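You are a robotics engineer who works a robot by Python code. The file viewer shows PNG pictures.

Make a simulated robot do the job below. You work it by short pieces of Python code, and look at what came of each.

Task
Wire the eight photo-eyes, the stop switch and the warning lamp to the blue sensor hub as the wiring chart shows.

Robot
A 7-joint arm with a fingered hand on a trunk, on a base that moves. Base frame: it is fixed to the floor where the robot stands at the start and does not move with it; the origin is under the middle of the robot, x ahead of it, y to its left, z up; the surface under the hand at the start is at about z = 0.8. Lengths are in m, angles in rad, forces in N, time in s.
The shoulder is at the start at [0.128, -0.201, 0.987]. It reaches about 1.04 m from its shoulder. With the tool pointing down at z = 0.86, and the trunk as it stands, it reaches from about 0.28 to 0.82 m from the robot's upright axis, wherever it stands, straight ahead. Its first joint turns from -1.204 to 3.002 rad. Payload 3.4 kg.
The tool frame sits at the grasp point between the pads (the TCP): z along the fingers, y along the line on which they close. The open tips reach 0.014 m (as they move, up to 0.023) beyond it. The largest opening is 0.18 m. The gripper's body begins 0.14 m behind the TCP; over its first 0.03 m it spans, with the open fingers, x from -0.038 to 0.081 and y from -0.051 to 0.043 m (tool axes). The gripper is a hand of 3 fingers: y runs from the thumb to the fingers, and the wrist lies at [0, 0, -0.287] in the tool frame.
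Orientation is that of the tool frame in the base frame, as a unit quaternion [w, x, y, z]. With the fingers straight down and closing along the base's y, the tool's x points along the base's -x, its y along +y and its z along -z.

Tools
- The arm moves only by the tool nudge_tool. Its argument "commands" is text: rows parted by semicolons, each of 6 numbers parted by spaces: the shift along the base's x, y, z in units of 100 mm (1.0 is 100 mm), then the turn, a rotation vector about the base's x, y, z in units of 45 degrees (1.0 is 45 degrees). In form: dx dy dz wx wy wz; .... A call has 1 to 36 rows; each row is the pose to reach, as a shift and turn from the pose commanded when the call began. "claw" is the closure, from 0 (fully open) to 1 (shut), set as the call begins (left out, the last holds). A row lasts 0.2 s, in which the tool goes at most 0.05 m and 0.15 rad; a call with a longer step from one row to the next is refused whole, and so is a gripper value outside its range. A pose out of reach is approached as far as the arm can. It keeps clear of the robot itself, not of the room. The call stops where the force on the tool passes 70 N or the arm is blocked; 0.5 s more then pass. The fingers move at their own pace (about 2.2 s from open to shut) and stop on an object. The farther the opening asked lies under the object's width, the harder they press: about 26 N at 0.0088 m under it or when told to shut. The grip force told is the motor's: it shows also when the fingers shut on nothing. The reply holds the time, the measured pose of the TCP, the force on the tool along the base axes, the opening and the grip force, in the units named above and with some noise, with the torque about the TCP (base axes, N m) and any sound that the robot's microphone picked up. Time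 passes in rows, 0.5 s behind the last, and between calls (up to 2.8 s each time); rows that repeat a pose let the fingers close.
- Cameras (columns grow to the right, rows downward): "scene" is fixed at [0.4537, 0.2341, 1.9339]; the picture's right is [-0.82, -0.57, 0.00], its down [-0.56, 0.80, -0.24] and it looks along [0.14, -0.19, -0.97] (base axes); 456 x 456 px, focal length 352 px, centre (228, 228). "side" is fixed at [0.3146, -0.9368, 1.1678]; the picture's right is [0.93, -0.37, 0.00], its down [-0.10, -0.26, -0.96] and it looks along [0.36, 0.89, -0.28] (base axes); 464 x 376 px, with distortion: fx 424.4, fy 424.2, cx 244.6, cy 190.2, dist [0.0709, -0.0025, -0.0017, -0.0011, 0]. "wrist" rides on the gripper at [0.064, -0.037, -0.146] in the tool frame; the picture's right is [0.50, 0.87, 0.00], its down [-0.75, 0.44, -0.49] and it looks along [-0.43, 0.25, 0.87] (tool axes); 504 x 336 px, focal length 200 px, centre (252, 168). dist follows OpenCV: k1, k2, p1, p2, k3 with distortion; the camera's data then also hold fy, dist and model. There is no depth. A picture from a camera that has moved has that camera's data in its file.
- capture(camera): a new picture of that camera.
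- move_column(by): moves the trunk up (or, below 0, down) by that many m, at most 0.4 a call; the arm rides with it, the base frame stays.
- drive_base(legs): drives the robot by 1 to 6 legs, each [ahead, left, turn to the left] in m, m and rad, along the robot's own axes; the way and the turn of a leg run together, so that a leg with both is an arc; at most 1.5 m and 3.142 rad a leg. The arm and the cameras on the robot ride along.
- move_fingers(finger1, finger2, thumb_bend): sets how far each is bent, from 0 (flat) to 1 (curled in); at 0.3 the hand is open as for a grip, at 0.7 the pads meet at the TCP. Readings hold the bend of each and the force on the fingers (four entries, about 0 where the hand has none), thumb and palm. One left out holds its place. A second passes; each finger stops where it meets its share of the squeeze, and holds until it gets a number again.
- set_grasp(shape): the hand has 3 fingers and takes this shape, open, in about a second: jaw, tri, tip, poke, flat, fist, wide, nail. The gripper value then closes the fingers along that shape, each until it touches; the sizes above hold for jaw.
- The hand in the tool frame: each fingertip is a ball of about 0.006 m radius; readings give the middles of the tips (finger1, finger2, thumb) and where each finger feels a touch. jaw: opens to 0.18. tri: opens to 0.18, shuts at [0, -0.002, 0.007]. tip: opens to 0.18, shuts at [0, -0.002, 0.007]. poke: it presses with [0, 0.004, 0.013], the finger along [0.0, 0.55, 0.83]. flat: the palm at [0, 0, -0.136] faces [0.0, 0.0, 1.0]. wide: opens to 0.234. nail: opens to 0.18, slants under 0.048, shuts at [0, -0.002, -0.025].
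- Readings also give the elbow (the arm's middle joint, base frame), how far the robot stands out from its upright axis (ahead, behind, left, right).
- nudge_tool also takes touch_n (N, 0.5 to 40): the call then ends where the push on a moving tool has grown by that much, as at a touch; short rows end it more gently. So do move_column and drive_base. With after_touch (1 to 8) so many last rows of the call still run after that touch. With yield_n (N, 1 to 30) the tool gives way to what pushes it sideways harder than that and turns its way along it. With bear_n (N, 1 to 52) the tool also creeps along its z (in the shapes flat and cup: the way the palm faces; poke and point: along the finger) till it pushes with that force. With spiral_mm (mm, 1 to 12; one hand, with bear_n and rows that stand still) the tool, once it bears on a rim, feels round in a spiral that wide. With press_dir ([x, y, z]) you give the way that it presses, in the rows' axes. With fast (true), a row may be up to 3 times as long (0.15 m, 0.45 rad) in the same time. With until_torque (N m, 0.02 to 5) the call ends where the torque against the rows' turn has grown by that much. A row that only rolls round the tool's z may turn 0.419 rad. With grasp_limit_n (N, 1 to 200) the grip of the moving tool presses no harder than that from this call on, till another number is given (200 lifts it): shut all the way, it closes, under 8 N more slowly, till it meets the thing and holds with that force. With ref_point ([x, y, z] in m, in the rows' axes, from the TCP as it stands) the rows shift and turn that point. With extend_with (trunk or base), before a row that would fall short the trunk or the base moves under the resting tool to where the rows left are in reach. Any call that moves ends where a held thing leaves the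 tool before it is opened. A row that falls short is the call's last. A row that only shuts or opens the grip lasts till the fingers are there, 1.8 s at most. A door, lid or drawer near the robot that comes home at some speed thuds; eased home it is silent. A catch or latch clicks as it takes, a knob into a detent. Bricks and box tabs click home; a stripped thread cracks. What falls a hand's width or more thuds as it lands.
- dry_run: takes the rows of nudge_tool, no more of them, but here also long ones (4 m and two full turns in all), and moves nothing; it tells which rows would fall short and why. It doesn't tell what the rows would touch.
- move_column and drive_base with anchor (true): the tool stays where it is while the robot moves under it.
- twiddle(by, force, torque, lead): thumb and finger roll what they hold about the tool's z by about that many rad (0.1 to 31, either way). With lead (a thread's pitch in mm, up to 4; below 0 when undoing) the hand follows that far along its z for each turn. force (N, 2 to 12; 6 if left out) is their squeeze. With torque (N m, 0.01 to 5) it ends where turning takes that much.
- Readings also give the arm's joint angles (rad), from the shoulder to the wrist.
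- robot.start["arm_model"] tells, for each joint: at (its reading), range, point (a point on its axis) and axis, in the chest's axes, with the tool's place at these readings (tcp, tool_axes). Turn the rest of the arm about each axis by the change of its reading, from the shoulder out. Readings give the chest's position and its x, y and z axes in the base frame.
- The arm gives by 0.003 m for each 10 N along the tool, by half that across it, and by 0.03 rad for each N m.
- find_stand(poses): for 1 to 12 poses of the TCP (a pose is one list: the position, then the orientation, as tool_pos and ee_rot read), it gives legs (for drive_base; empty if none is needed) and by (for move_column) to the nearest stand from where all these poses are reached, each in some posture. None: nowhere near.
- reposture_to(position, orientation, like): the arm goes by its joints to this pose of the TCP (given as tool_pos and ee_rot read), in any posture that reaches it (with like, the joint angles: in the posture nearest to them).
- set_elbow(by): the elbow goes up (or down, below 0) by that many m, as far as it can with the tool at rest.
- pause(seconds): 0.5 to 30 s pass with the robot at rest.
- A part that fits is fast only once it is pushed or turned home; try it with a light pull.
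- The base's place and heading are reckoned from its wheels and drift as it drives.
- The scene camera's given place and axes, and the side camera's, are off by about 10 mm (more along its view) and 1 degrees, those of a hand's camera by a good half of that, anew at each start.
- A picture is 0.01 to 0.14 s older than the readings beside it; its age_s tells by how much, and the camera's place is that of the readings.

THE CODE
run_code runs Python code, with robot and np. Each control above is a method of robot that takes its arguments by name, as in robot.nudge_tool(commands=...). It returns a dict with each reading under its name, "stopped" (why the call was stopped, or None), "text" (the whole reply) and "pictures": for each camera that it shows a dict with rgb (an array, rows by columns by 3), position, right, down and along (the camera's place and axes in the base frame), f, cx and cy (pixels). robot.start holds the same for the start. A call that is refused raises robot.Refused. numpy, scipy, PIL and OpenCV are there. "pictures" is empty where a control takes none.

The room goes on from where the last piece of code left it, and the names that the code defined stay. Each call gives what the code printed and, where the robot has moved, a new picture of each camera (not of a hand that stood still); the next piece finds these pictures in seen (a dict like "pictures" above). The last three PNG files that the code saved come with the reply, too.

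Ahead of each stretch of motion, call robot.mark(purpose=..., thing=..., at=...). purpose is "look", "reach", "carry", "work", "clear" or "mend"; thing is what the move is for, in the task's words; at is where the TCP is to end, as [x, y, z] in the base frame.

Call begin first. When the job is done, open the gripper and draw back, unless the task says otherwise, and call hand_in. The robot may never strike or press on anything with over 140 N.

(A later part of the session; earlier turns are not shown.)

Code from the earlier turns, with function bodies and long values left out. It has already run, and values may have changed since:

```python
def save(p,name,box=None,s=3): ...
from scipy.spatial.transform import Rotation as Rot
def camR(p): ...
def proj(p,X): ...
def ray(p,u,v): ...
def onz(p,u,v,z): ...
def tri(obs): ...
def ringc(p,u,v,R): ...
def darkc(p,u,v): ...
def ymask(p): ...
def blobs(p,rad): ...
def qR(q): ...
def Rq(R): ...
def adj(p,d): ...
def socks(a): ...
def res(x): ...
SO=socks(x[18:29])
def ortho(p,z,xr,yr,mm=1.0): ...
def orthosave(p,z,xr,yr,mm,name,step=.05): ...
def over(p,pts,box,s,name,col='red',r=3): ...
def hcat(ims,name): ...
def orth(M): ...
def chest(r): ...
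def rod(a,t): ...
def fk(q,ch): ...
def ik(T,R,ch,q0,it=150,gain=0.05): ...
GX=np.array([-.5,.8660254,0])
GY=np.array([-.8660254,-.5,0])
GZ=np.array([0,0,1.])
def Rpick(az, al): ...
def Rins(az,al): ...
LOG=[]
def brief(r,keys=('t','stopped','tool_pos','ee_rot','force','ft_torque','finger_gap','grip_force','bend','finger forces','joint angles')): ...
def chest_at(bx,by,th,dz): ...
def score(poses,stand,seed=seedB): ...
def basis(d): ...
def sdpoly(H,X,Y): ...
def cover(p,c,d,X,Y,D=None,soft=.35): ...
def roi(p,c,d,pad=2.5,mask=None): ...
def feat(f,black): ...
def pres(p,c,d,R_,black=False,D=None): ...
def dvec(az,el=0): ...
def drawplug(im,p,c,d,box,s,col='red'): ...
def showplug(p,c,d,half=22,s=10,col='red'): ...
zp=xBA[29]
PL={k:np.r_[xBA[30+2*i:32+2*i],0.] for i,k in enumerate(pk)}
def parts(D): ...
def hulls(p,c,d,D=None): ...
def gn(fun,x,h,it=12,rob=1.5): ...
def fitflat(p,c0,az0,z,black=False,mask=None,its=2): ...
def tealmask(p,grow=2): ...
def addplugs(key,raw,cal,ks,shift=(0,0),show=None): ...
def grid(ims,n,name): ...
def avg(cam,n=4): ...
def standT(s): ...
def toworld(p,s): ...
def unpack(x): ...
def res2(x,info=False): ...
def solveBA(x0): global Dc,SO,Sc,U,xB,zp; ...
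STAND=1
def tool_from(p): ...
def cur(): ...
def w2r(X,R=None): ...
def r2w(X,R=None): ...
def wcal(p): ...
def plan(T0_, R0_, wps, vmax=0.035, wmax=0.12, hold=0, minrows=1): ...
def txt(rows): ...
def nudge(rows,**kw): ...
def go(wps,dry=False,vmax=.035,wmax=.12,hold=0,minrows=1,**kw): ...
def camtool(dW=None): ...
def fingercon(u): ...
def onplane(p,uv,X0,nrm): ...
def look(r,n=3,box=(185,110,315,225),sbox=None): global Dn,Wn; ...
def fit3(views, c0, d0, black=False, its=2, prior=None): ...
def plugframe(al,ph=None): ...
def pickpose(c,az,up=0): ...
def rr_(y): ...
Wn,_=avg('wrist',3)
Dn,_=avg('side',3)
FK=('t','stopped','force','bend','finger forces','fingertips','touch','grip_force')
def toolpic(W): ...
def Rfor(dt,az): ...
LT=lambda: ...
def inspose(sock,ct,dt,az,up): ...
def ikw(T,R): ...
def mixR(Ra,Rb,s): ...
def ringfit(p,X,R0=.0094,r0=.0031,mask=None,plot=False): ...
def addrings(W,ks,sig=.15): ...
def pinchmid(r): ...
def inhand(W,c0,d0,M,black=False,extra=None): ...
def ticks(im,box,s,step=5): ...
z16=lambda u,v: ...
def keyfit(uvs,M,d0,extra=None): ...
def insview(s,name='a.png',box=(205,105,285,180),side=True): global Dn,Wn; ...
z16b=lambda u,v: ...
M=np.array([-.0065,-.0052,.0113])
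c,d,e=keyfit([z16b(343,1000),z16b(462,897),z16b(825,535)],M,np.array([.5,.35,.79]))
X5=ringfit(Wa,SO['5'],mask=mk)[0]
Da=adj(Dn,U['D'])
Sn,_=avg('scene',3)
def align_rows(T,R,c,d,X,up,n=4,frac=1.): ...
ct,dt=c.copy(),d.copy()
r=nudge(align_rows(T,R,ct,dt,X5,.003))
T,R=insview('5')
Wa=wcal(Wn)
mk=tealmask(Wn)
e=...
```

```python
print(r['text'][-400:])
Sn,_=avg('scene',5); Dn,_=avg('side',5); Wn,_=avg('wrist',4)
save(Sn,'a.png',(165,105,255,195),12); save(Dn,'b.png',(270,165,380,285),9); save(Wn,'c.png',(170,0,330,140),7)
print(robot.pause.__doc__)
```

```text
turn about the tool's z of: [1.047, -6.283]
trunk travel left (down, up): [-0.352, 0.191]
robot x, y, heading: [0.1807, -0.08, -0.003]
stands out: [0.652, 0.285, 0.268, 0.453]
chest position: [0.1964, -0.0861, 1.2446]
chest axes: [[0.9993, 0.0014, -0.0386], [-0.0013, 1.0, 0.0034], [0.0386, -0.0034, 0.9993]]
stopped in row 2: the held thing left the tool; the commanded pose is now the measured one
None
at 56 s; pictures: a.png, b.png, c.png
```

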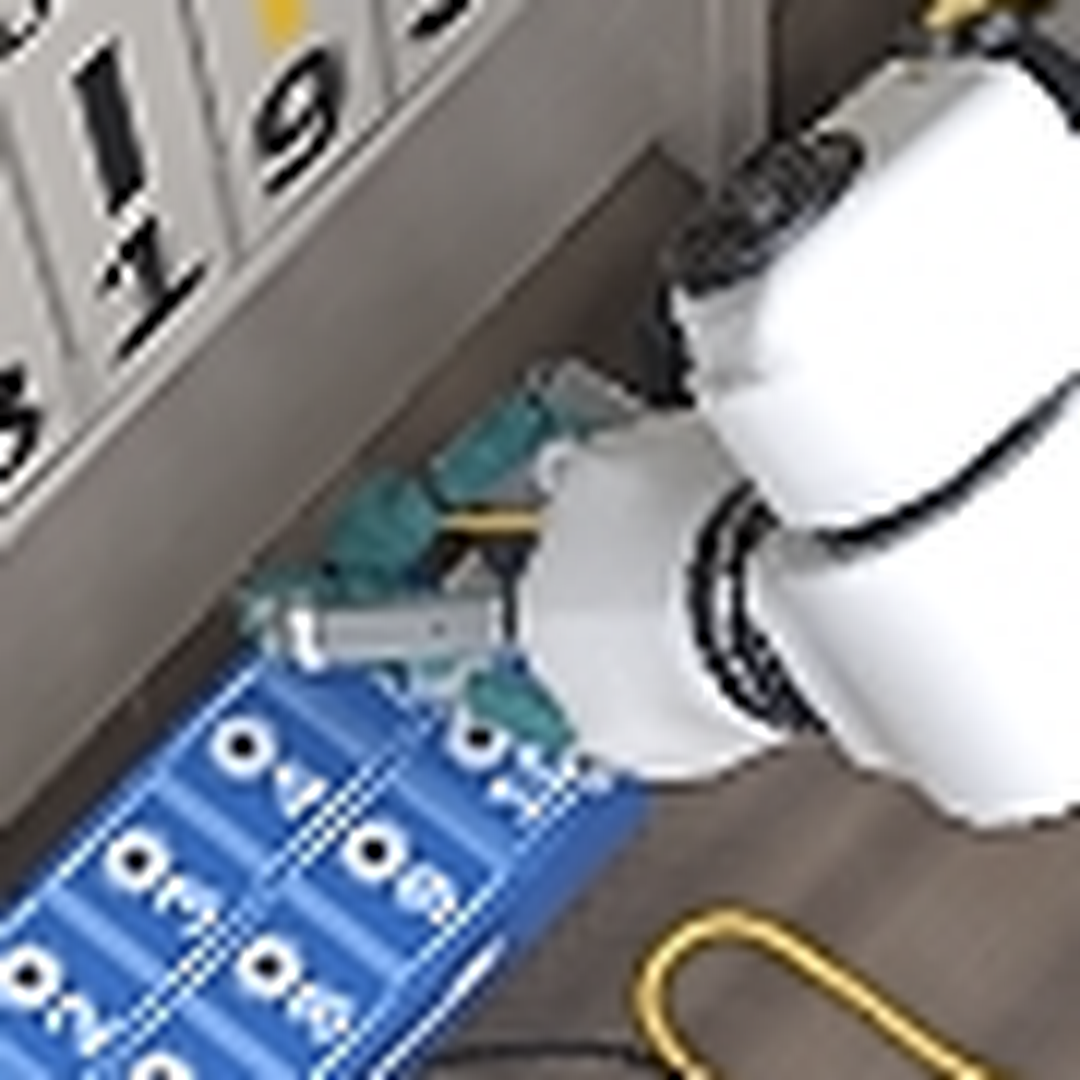

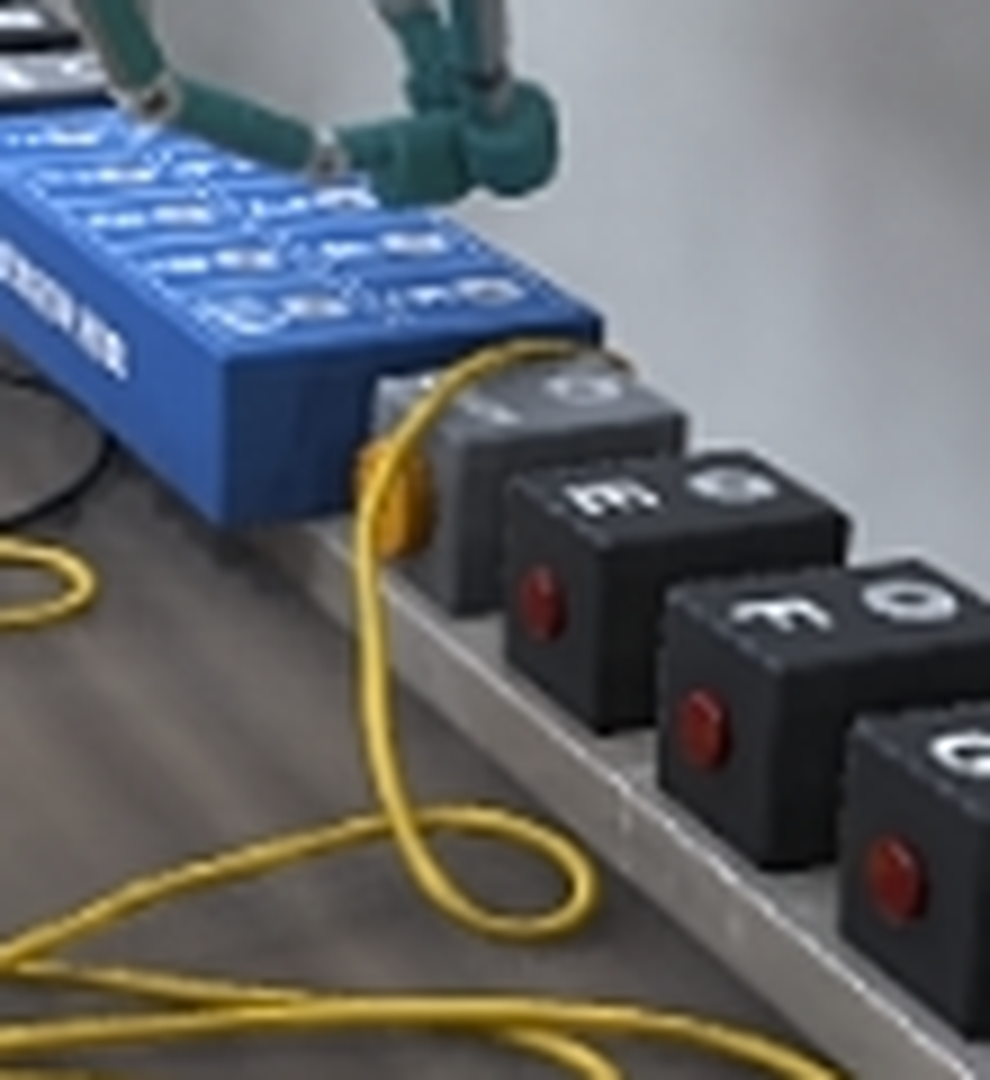

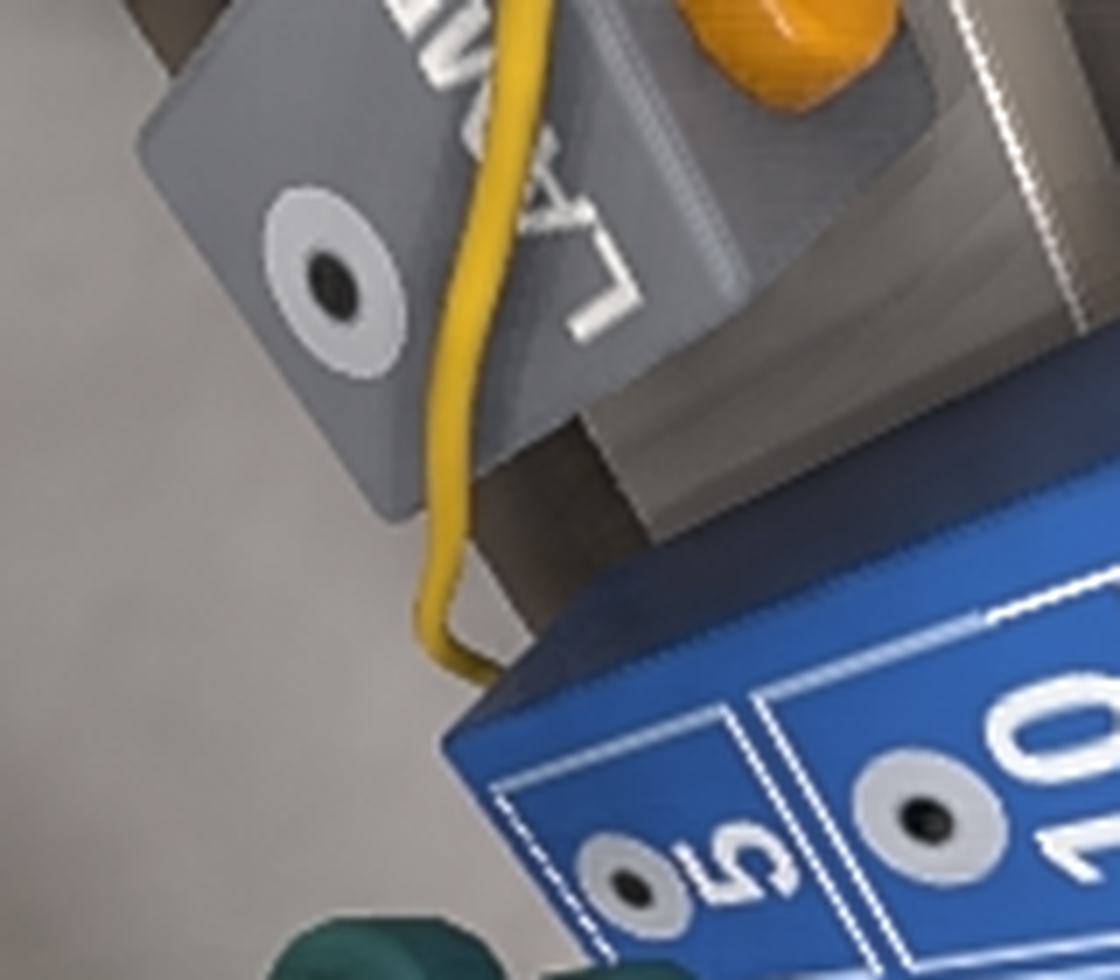

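```python
def plugframe(al,ph=0):
    m=GY*np.cos(al)+GZ*np.sin(al); d=-GY*np.sin(al)+GZ*np.cos(al)
    return np.c_[GX*np.cos(ph)+m*np.sin(ph), m*np.cos(ph)-GX*np.sin(ph), d]
AL=np.radians(33); PF=plugframe(AL)
Sa=adj(Sn,U['S']); Da=adj(Dn,U['D'])
orthosave(Sa,zp,(.33,.92),(-.56,0),.5,'a.png')
print(onz(Da,199,317,zp))
x_,e=fitflat(Da,onz(Da,203,315,zp)[:2],.4,zp,its=3); print(x_,e); x1=x_.copy()
x2,e=fitflat(Da,PL[2][:2],PL[2][2],zp,its=3); print(x2,e,PL[2])
hcat([showplug(Da,np.r_[x1[:2],zp],dvec(x1[2]),40,8),showplug(Sa,np.r_[x1[:2],zp],dvec(x1[2]),20,16)],'b.png')
for al in (33,38,45):
    print(al,[np.round(v,2) for v in ikw(np.r_[x1[:2],.82],Rpick(x1[2],np.radians(al)))])
```

```text
[ 0.4526 -0.393   0.8085]
[ 0.461  -0.3869  0.5349] 1.7769021140723043
[ 0.4452 -0.3617 -0.1142] 1.389900140287443 [ 0.4441 -0.3639 -0.124 ]
33 [array([ 1.51,  0.69, -2.22,  1.56, -1.32,  1.8 ,  1.35]), np.float64(0.0), array([1.46, 1.09, 0.34, 0.96, 1.54, 0.2 , 1.66])]
38 [array([ 1.52,  0.75, -2.18,  1.63, -1.37,  1.76,  1.37]), np.float64(0.0), array([1.44, 1.15, 0.38, 0.88, 1.49, 0.24, 1.63])]
45 [array([ 1.54,  0.84, -2.12,  1.74, -1.44,  1.72,  1.4 ]), np.float64(0.0), array([1.43, 1.25, 0.44, 0.77, 1.42, 0.29, 1.6 ])]
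at 56 s; pictures: a.png, b.png
```

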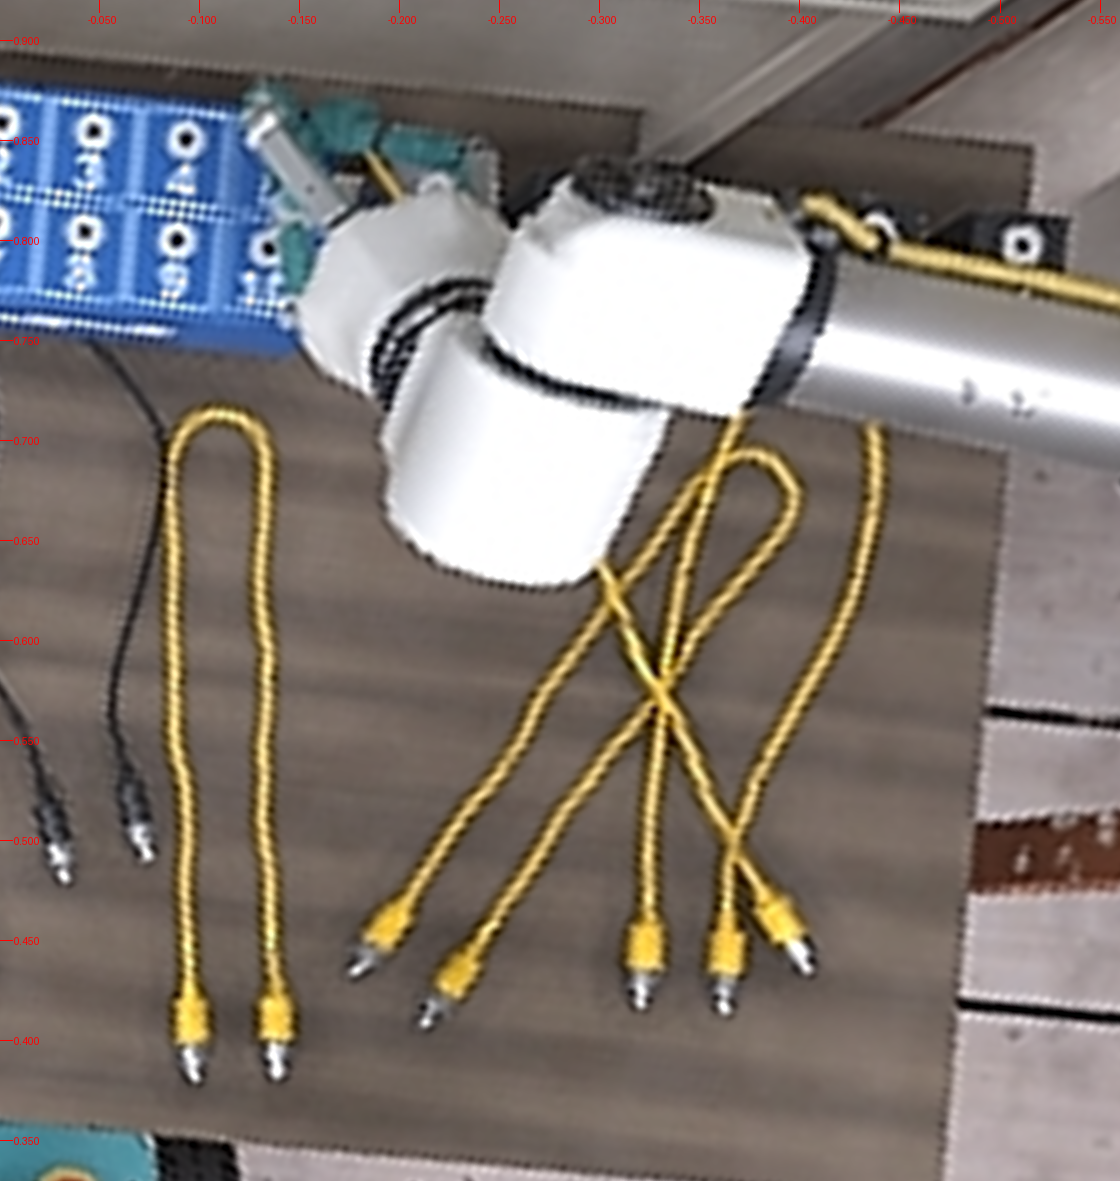

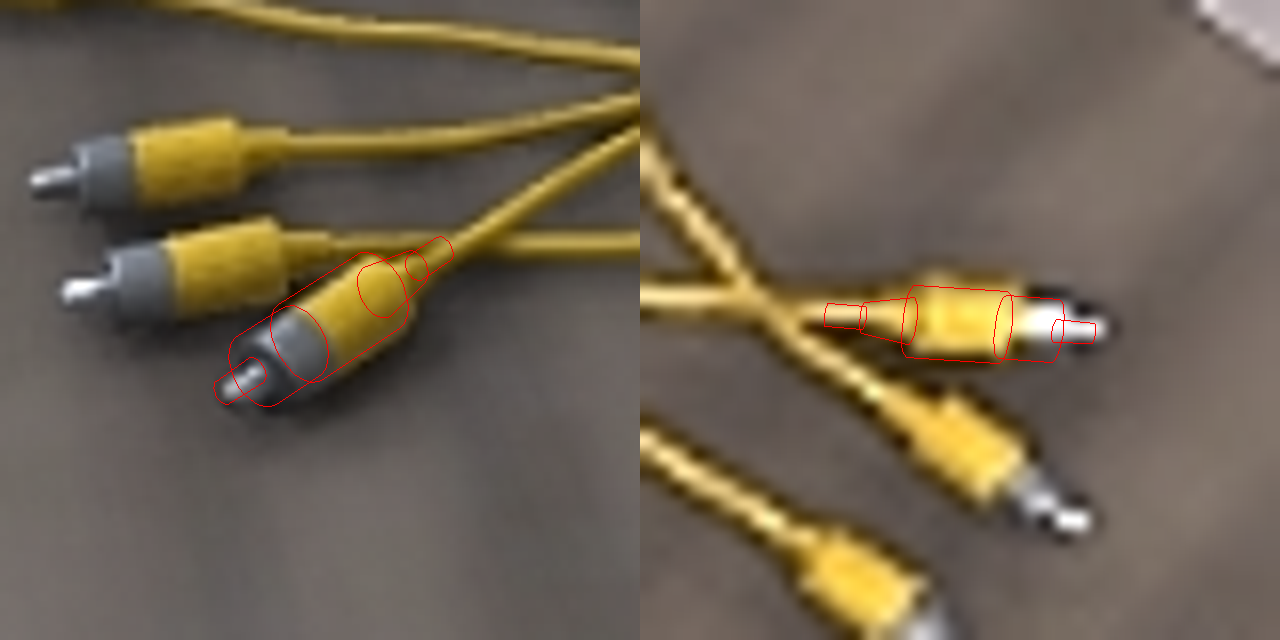

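```python
AL=np.radians(42); PF=plugframe(AL)
CH=np.array([-.0062,-.0036,.0085]); CG=CH+PF[:,2]*.003
def pickpose(c,az,up=0):
    R=Rpick(az,AL); return np.array(c)-R@CG+[0,0,up],R
c=np.r_[.460,-.3875,zp]; az=.56
T,R=r2w(*cur()); Te,Re=pickpose(c,az,.028)
robot.mark(purpose='reach',thing='other plug of the yellow lead for photo-eye H',at=pickpose(c,az)[0].tolist())
wp=[(T+[-.05,-.02,.03],mixR(R,Re,.1)),(np.array([.58,-.3,.92]),mixR(R,Re,.6)),(Te+[.005,0,.02],Re),(Te,Re)]
d_=go(wp,dry=True,vmax=.04,wmax=.12)
if 'every row' in d_['text']:
    r=go(wp,vmax=.04,wmax=.12,claw=.845,grasp_limit_n=9); brief(r,FK)
    Wn,_=avg('wrist',3); Wa=wcal(Wn)
    x_,e=fitflat(Wa,c[:2],az,zp,mask=tealmask(Wn),its=3); print(x_,e)
    showplug(Wa,np.r_[x_[:2],zp],dvec(x_[2]),55,9).save('a.png')
```

```text
18 every row is in reach
fingertips at the last pose, as now bent (base frame): [[0.46, -0.388, 0.844], [0.453, -0.382, 0.837], [0.464, -0.396, 0.838]]
rows 18 miss mm [-1.4  0.6  1.8] deg [0.2  0.15 0.19]
t=59.6; stopped=None; force=[-1.0, 0.0, -0.1]; bend=[0.64, 0.64, 0.63]; finger forces=[0.0, 0.0, 0.0, 0.1, 0.1, 0.0]; fingertips=[[0.0183, 0.0098, 0.0073], [-0.0181, 0.0096, 0.007], [-0.0005, -0.021, 0.007]]; touch=None; grip_force=0.1
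[ 0.4638 -0.3881  0.5404] 0.9747784574804312
at 60 s; pictures: scene, wrist, side, a.png
```

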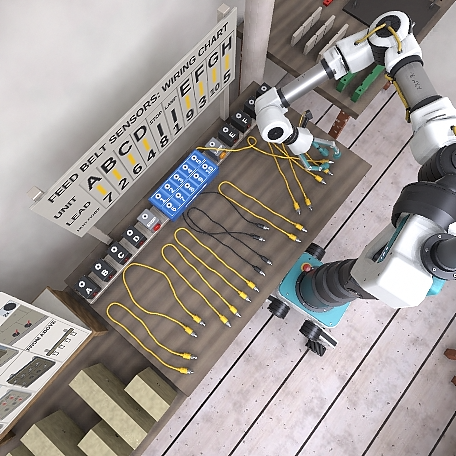

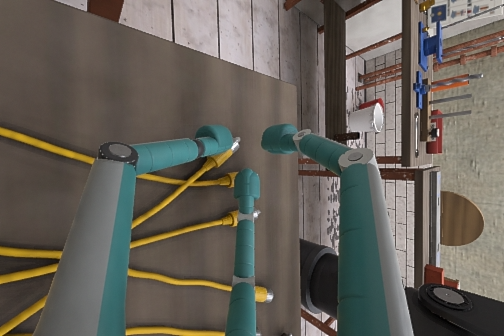

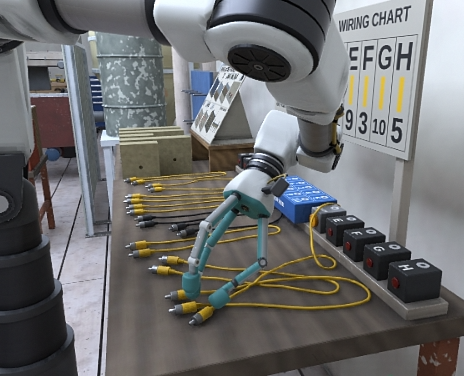

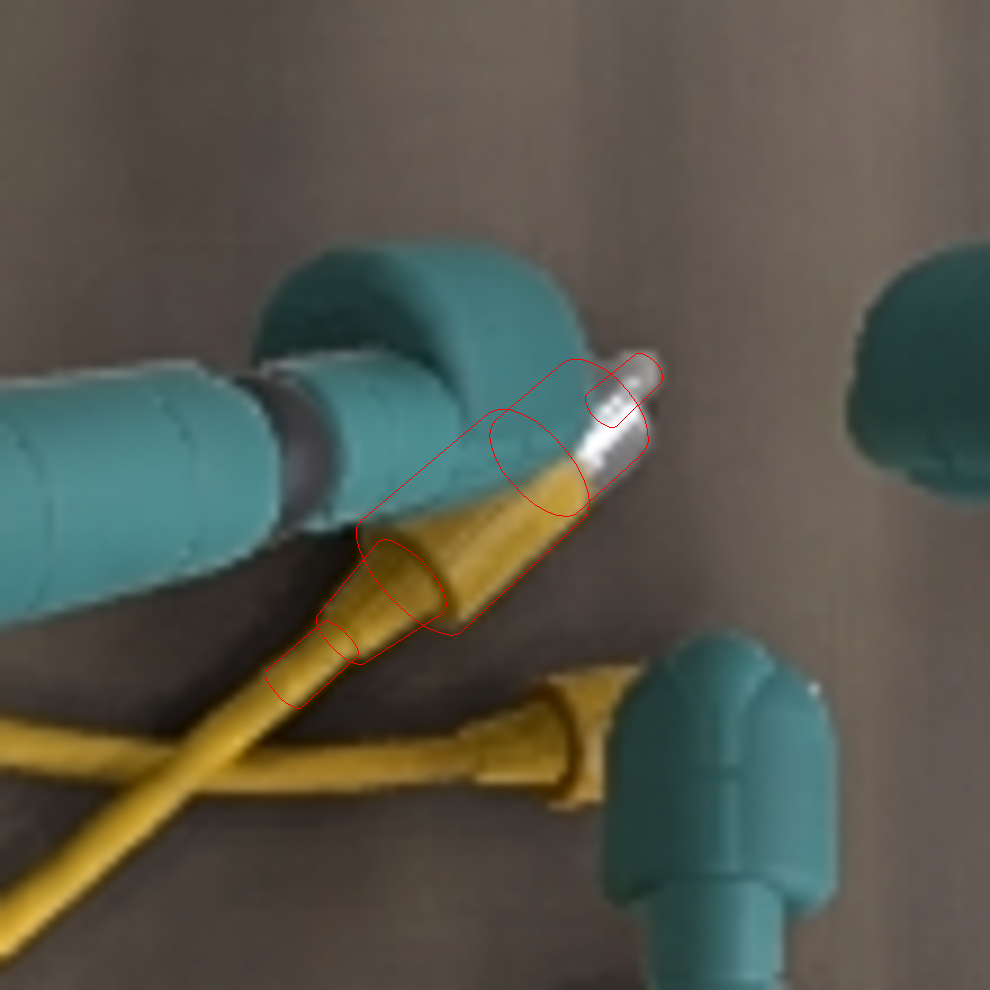

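```python
c=np.r_[x_[:2],zp]; az=x_[2]; g=np.array([-np.sin(az),np.cos(az),0])
c1=c+dvec(az)*.002
wp=[pickpose(c1-g*.002,az,.016),pickpose(c1-g*.005,az,.007),pickpose(c1-g*.016,az,.006),pickpose(c1-g*.024,az,.003)]
r=go(wp,vmax=.007); brief(r,FK)
Wn,_=avg('wrist',3); Wa=wcal(Wn)
x_,e=fitflat(Wa,(c-g*.018)[:2],az,zp,mask=tealmask(Wn),its=3); print(x_,e)
showplug(Wa,np.r_[x_[:2],zp],dvec(x_[2]),55,9).save('a.png')
T,R=r2w(*tool_from(Wn)); print([(T+R@np.array(t))[2].round(4) for t in r['fingertips']])
```

```text
rows 8 miss mm [ 0.8 -2.  -1.6] deg [-0.25 -0.23  0.2 ]
t=61.6; stopped=None; force=[-0.5, -0.1, 0.2]; bend=[0.64, 0.64, 0.63]; finger forces=[0.0, 0.1, 0.0, 0.0, 0.0, 0.0]; fingertips=[[0.0183, 0.0098, 0.0073], [-0.0177, 0.0107, 0.0076], [-0.0005, -0.021, 0.007]]; touch=None; grip_force=0.2
[ 0.4758 -0.4076  0.6378] 1.0742583626267708
[np.float64(0.8313), np.float64(0.8082), np.float64(0.8081)]
at 62 s; pictures: scene, wrist, side, a.png
```

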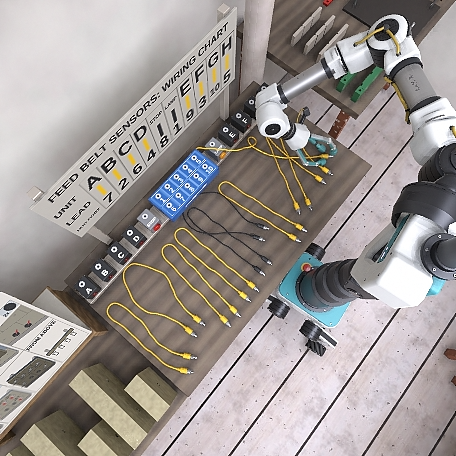

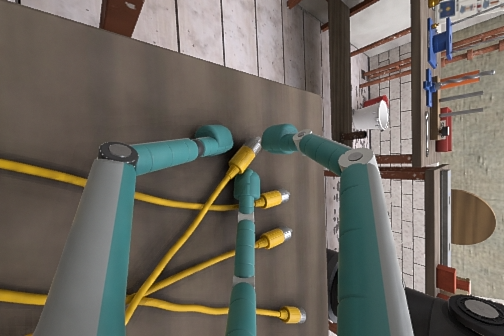

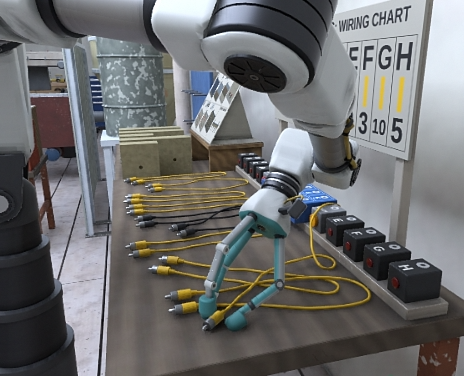

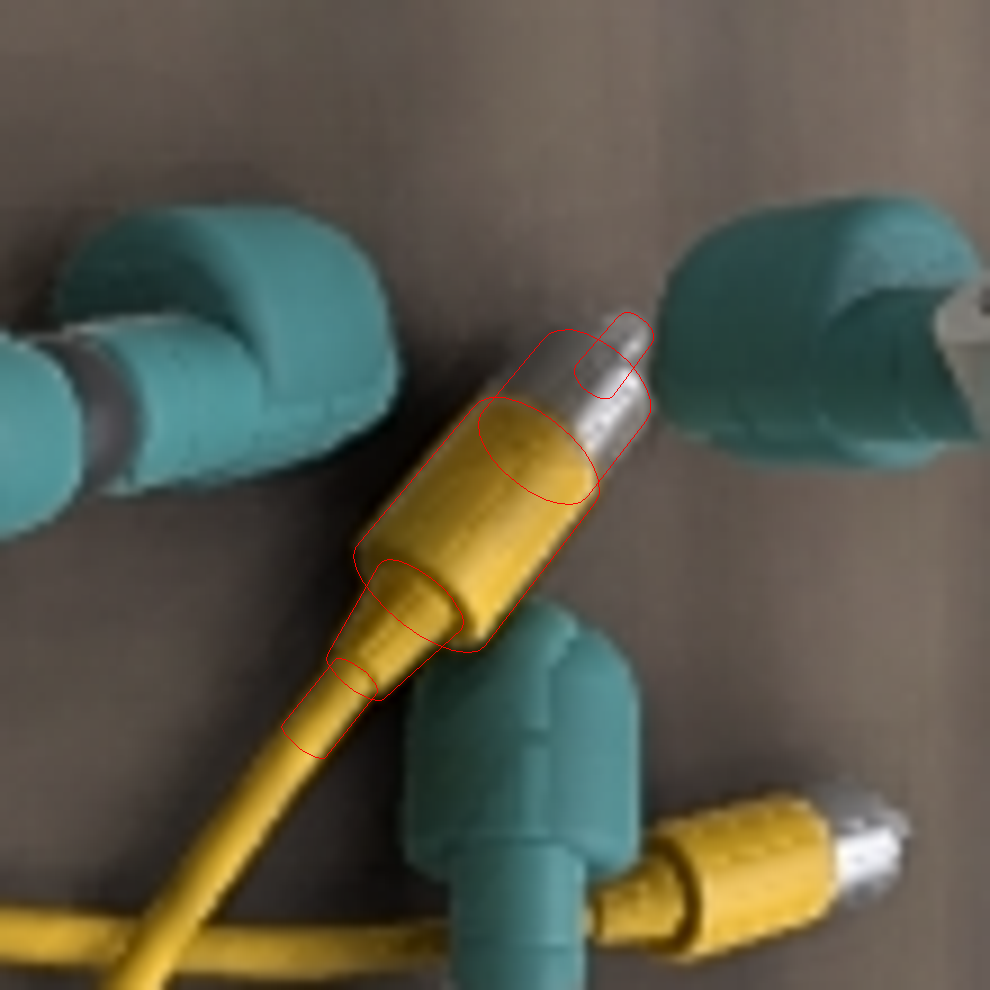

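```python
c=np.r_[x_[:2],zp]; az=x_[2]
Te,Re=pickpose(c,az,0.0008); print(Te,T,[(Te+Re@np.array(t))[2].round(4) for t in r['fingertips']])
r=go([(Te,Re)],vmax=.005,wmax=.06); brief(r,FK)
r=robot.move_fingers(finger1=.655,finger2=.735,thumb_bend=.735); LOG.append(r); brief(r,FK)
T,R=look(r); print([(T+R@np.array(t))[2].round(4) for t in r['fingertips']])
```

```text
[ 0.4794 -0.4049  0.8203] [ 0.4792 -0.4093  0.8208] [np.float64(0.8309), np.float64(0.8078), np.float64(0.8075)]
rows 4 miss mm [ 0.5  1.4 -1.3] deg [-0.05 -0.02 -0.2 ]
t=63.1; stopped=None; force=[0.5, -0.8, 1.2]; bend=[0.64, 0.64, 0.63]; finger forces=[0.0, 0.1, 0.0, 0.1, 0.8, 0.1]; fingertips=[[0.0183, 0.0098, 0.0073], [-0.0178, 0.0098, 0.0073], [-0.0001, -0.0202, 0.0071]]; touch=[None, None, [-0.0036, -0.0224, 0.0138]]; grip_force=0.1
t=64.4; stopped=None; force=[0.2, 0.2, 0.1]; bend=[0.65, 0.69, 0.66]; finger forces=[0.0, 1.7, 0.0, 0.1, 1.7, 0.1]; fingertips=[[0.015, 0.0093, 0.0068], [-0.0082, 0.0048, 0.0044], [-0.0004, -0.0171, 0.0076]]; touch=[None, [-0.0071, 0.0007, 0.006], [-0.0021, -0.0128, 0.0075]]; grip_force=1.6
[np.float64(0.8275), np.float64(0.8125), np.float64(0.8073)]
at 64 s; pictures: scene, wrist, side, a.png
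```

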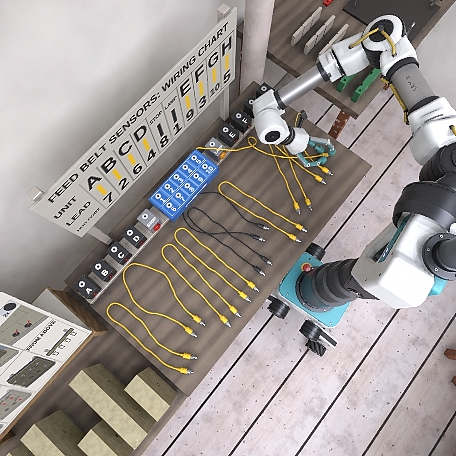

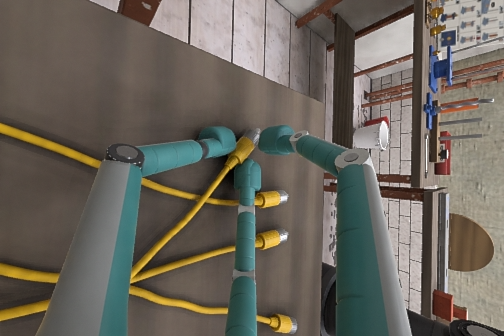

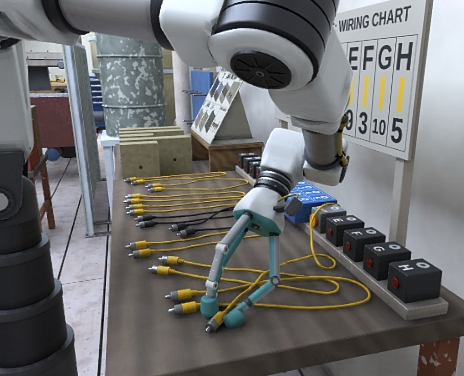

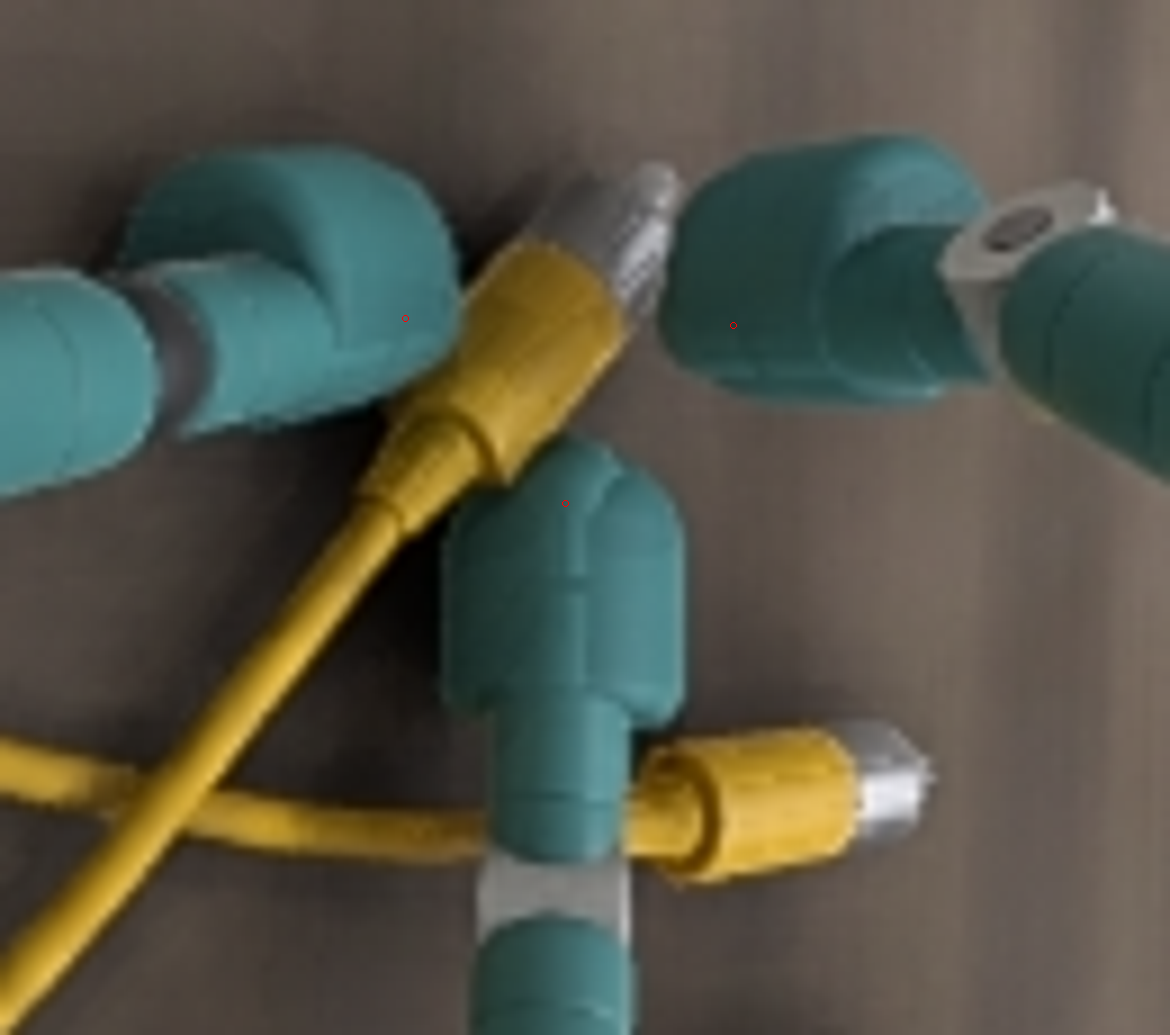

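```python
robot.mark(purpose='carry',thing='yellow lead plug to photo-eye H',at=[.77,-.465,.89])
rows=np.zeros((5,6)); rows[:,2]=[.002,.006,.012,.02,.026]
r=nudge(rows); brief(r,FK)
T,R=look(r,sbox=(170,270,290,350))
```

```text
t=65.9; stopped=None; force=[-0.1, 0.1, 0.2]; bend=[0.65, 0.69, 0.65]; finger forces=[0.0, 1.6, 0.0, 0.0, 1.8, 0.1]; fingertips=[[0.015, 0.0093, 0.0068], [-0.0077, 0.006, 0.0054], [-0.0002, -0.0169, 0.007]]; touch=[None, [-0.0069, 0.0003, 0.0062], [-0.0015, -0.013, 0.0074]]; grip_force=1.5
at 66 s; pictures: scene, wrist, side, a.png, b.png
```

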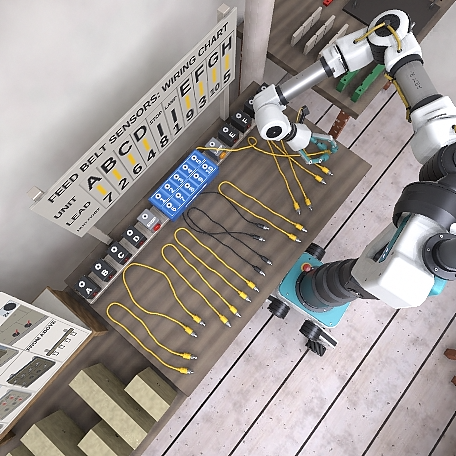

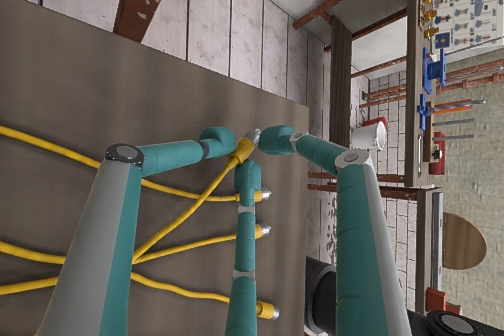

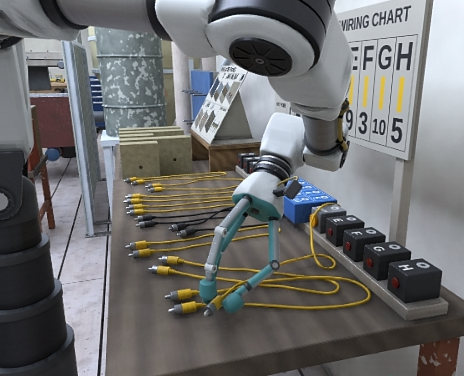

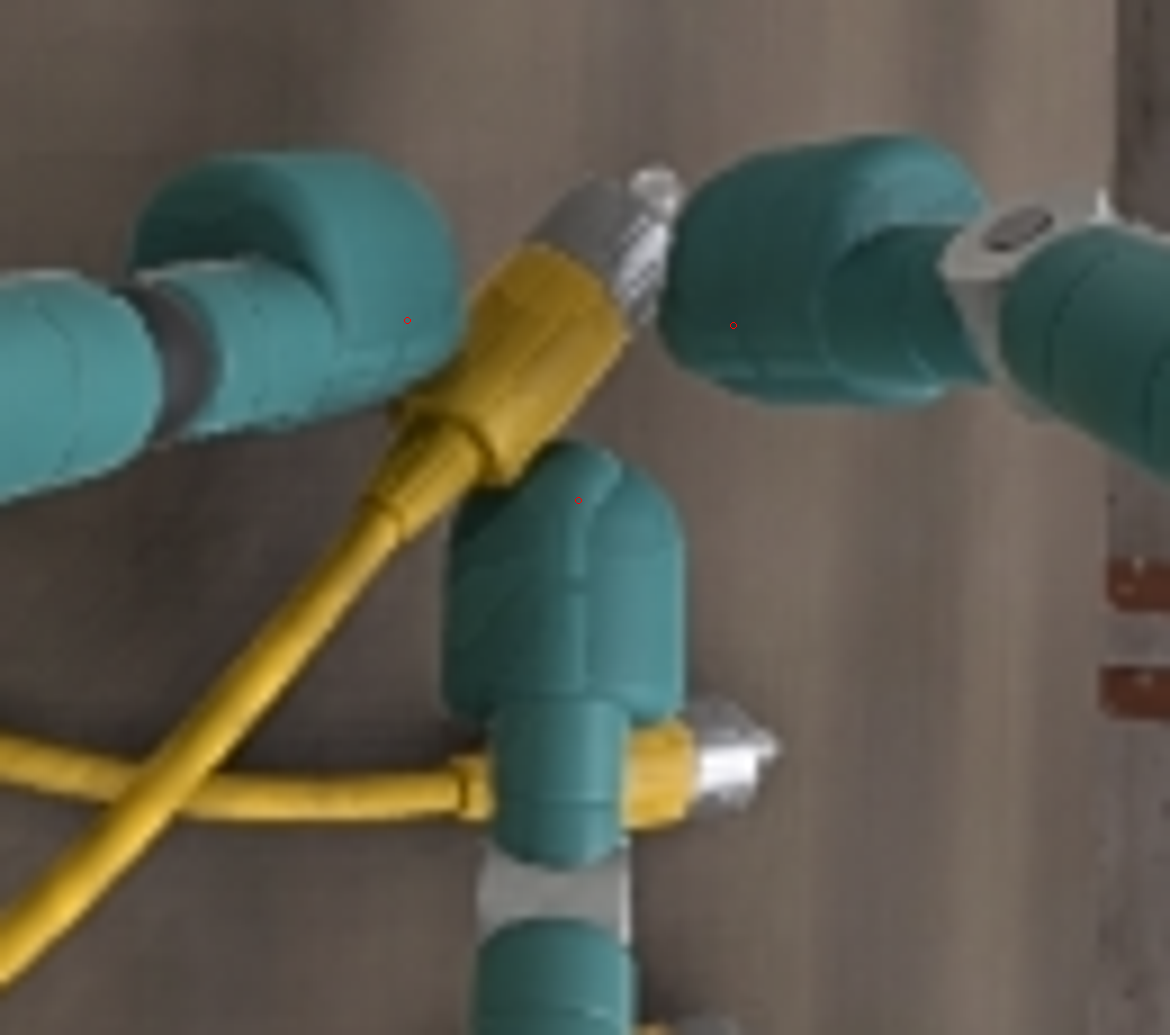

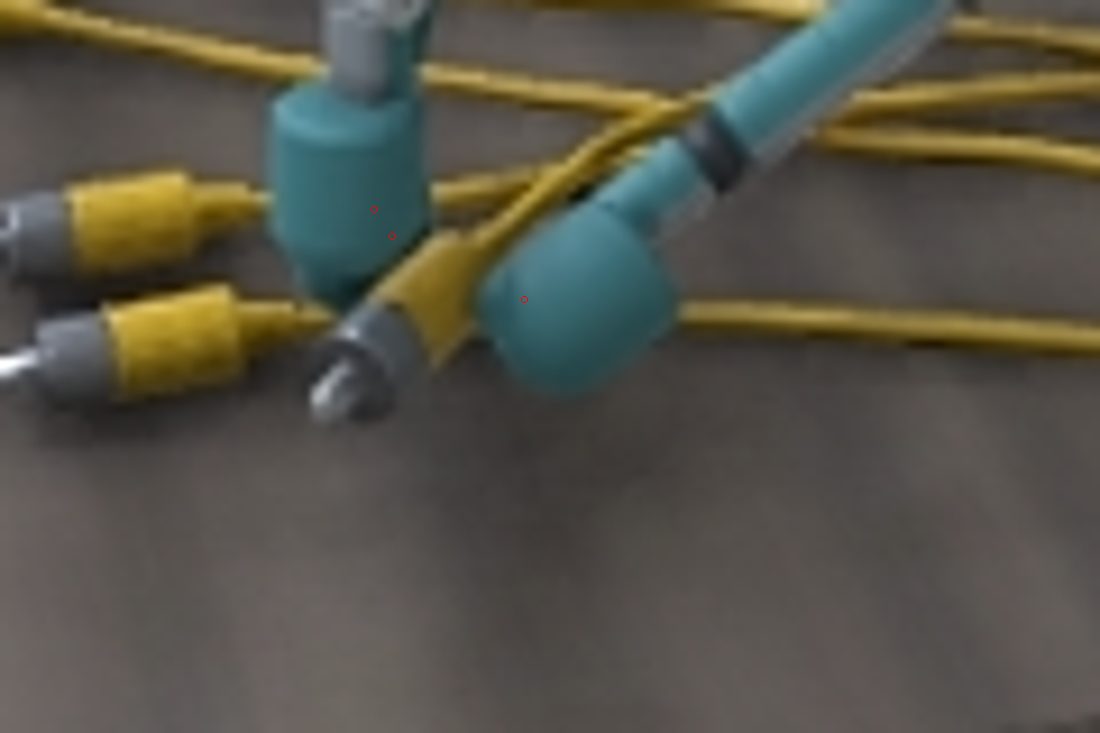

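```python
r=robot.move_fingers(finger2=.755,thumb_bend=.775); LOG.append(r); brief(r,FK)
r=nudge(np.linspace([0,0,.003,0,0,0],[.01,-.005,.02,0,0,0],4)); brief(r,FK)
T,R=look(r,sbox=(170,250,290,330))
```

```text
t=66.8; stopped=None; force=[-0.1, -0.4, -0.4]; bend=[0.65, 0.69, 0.66]; finger forces=[0.0, 4.0, 0.0, 0.0, 4.1, 0.0]; fingertips=[[0.015, 0.0093, 0.0068], [-0.0075, 0.0062, 0.0052], [-0.0001, -0.0138, 0.0077]]; touch=[None, [-0.0056, 0.0022, 0.005], [-0.0023, -0.011, 0.0078]]; grip_force=4.2
t=68.1; stopped=None; force=[-0.4, 0.6, 0.3]; bend=[0.65, 0.69, 0.66]; finger forces=[0.1, 4.1, 0.1, 0.0, 4.1, 0.0]; fingertips=[[0.015, 0.0093, 0.0068], [-0.0075, 0.0062, 0.0052], [-0.0001, -0.0138, 0.0077]]; touch=[None, [-0.0058, 0.0016, 0.0055], [-0.0019, -0.0113, 0.0066]]; grip_force=4.4
at 68 s; pictures: scene, wrist, side, a.png, b.png
```

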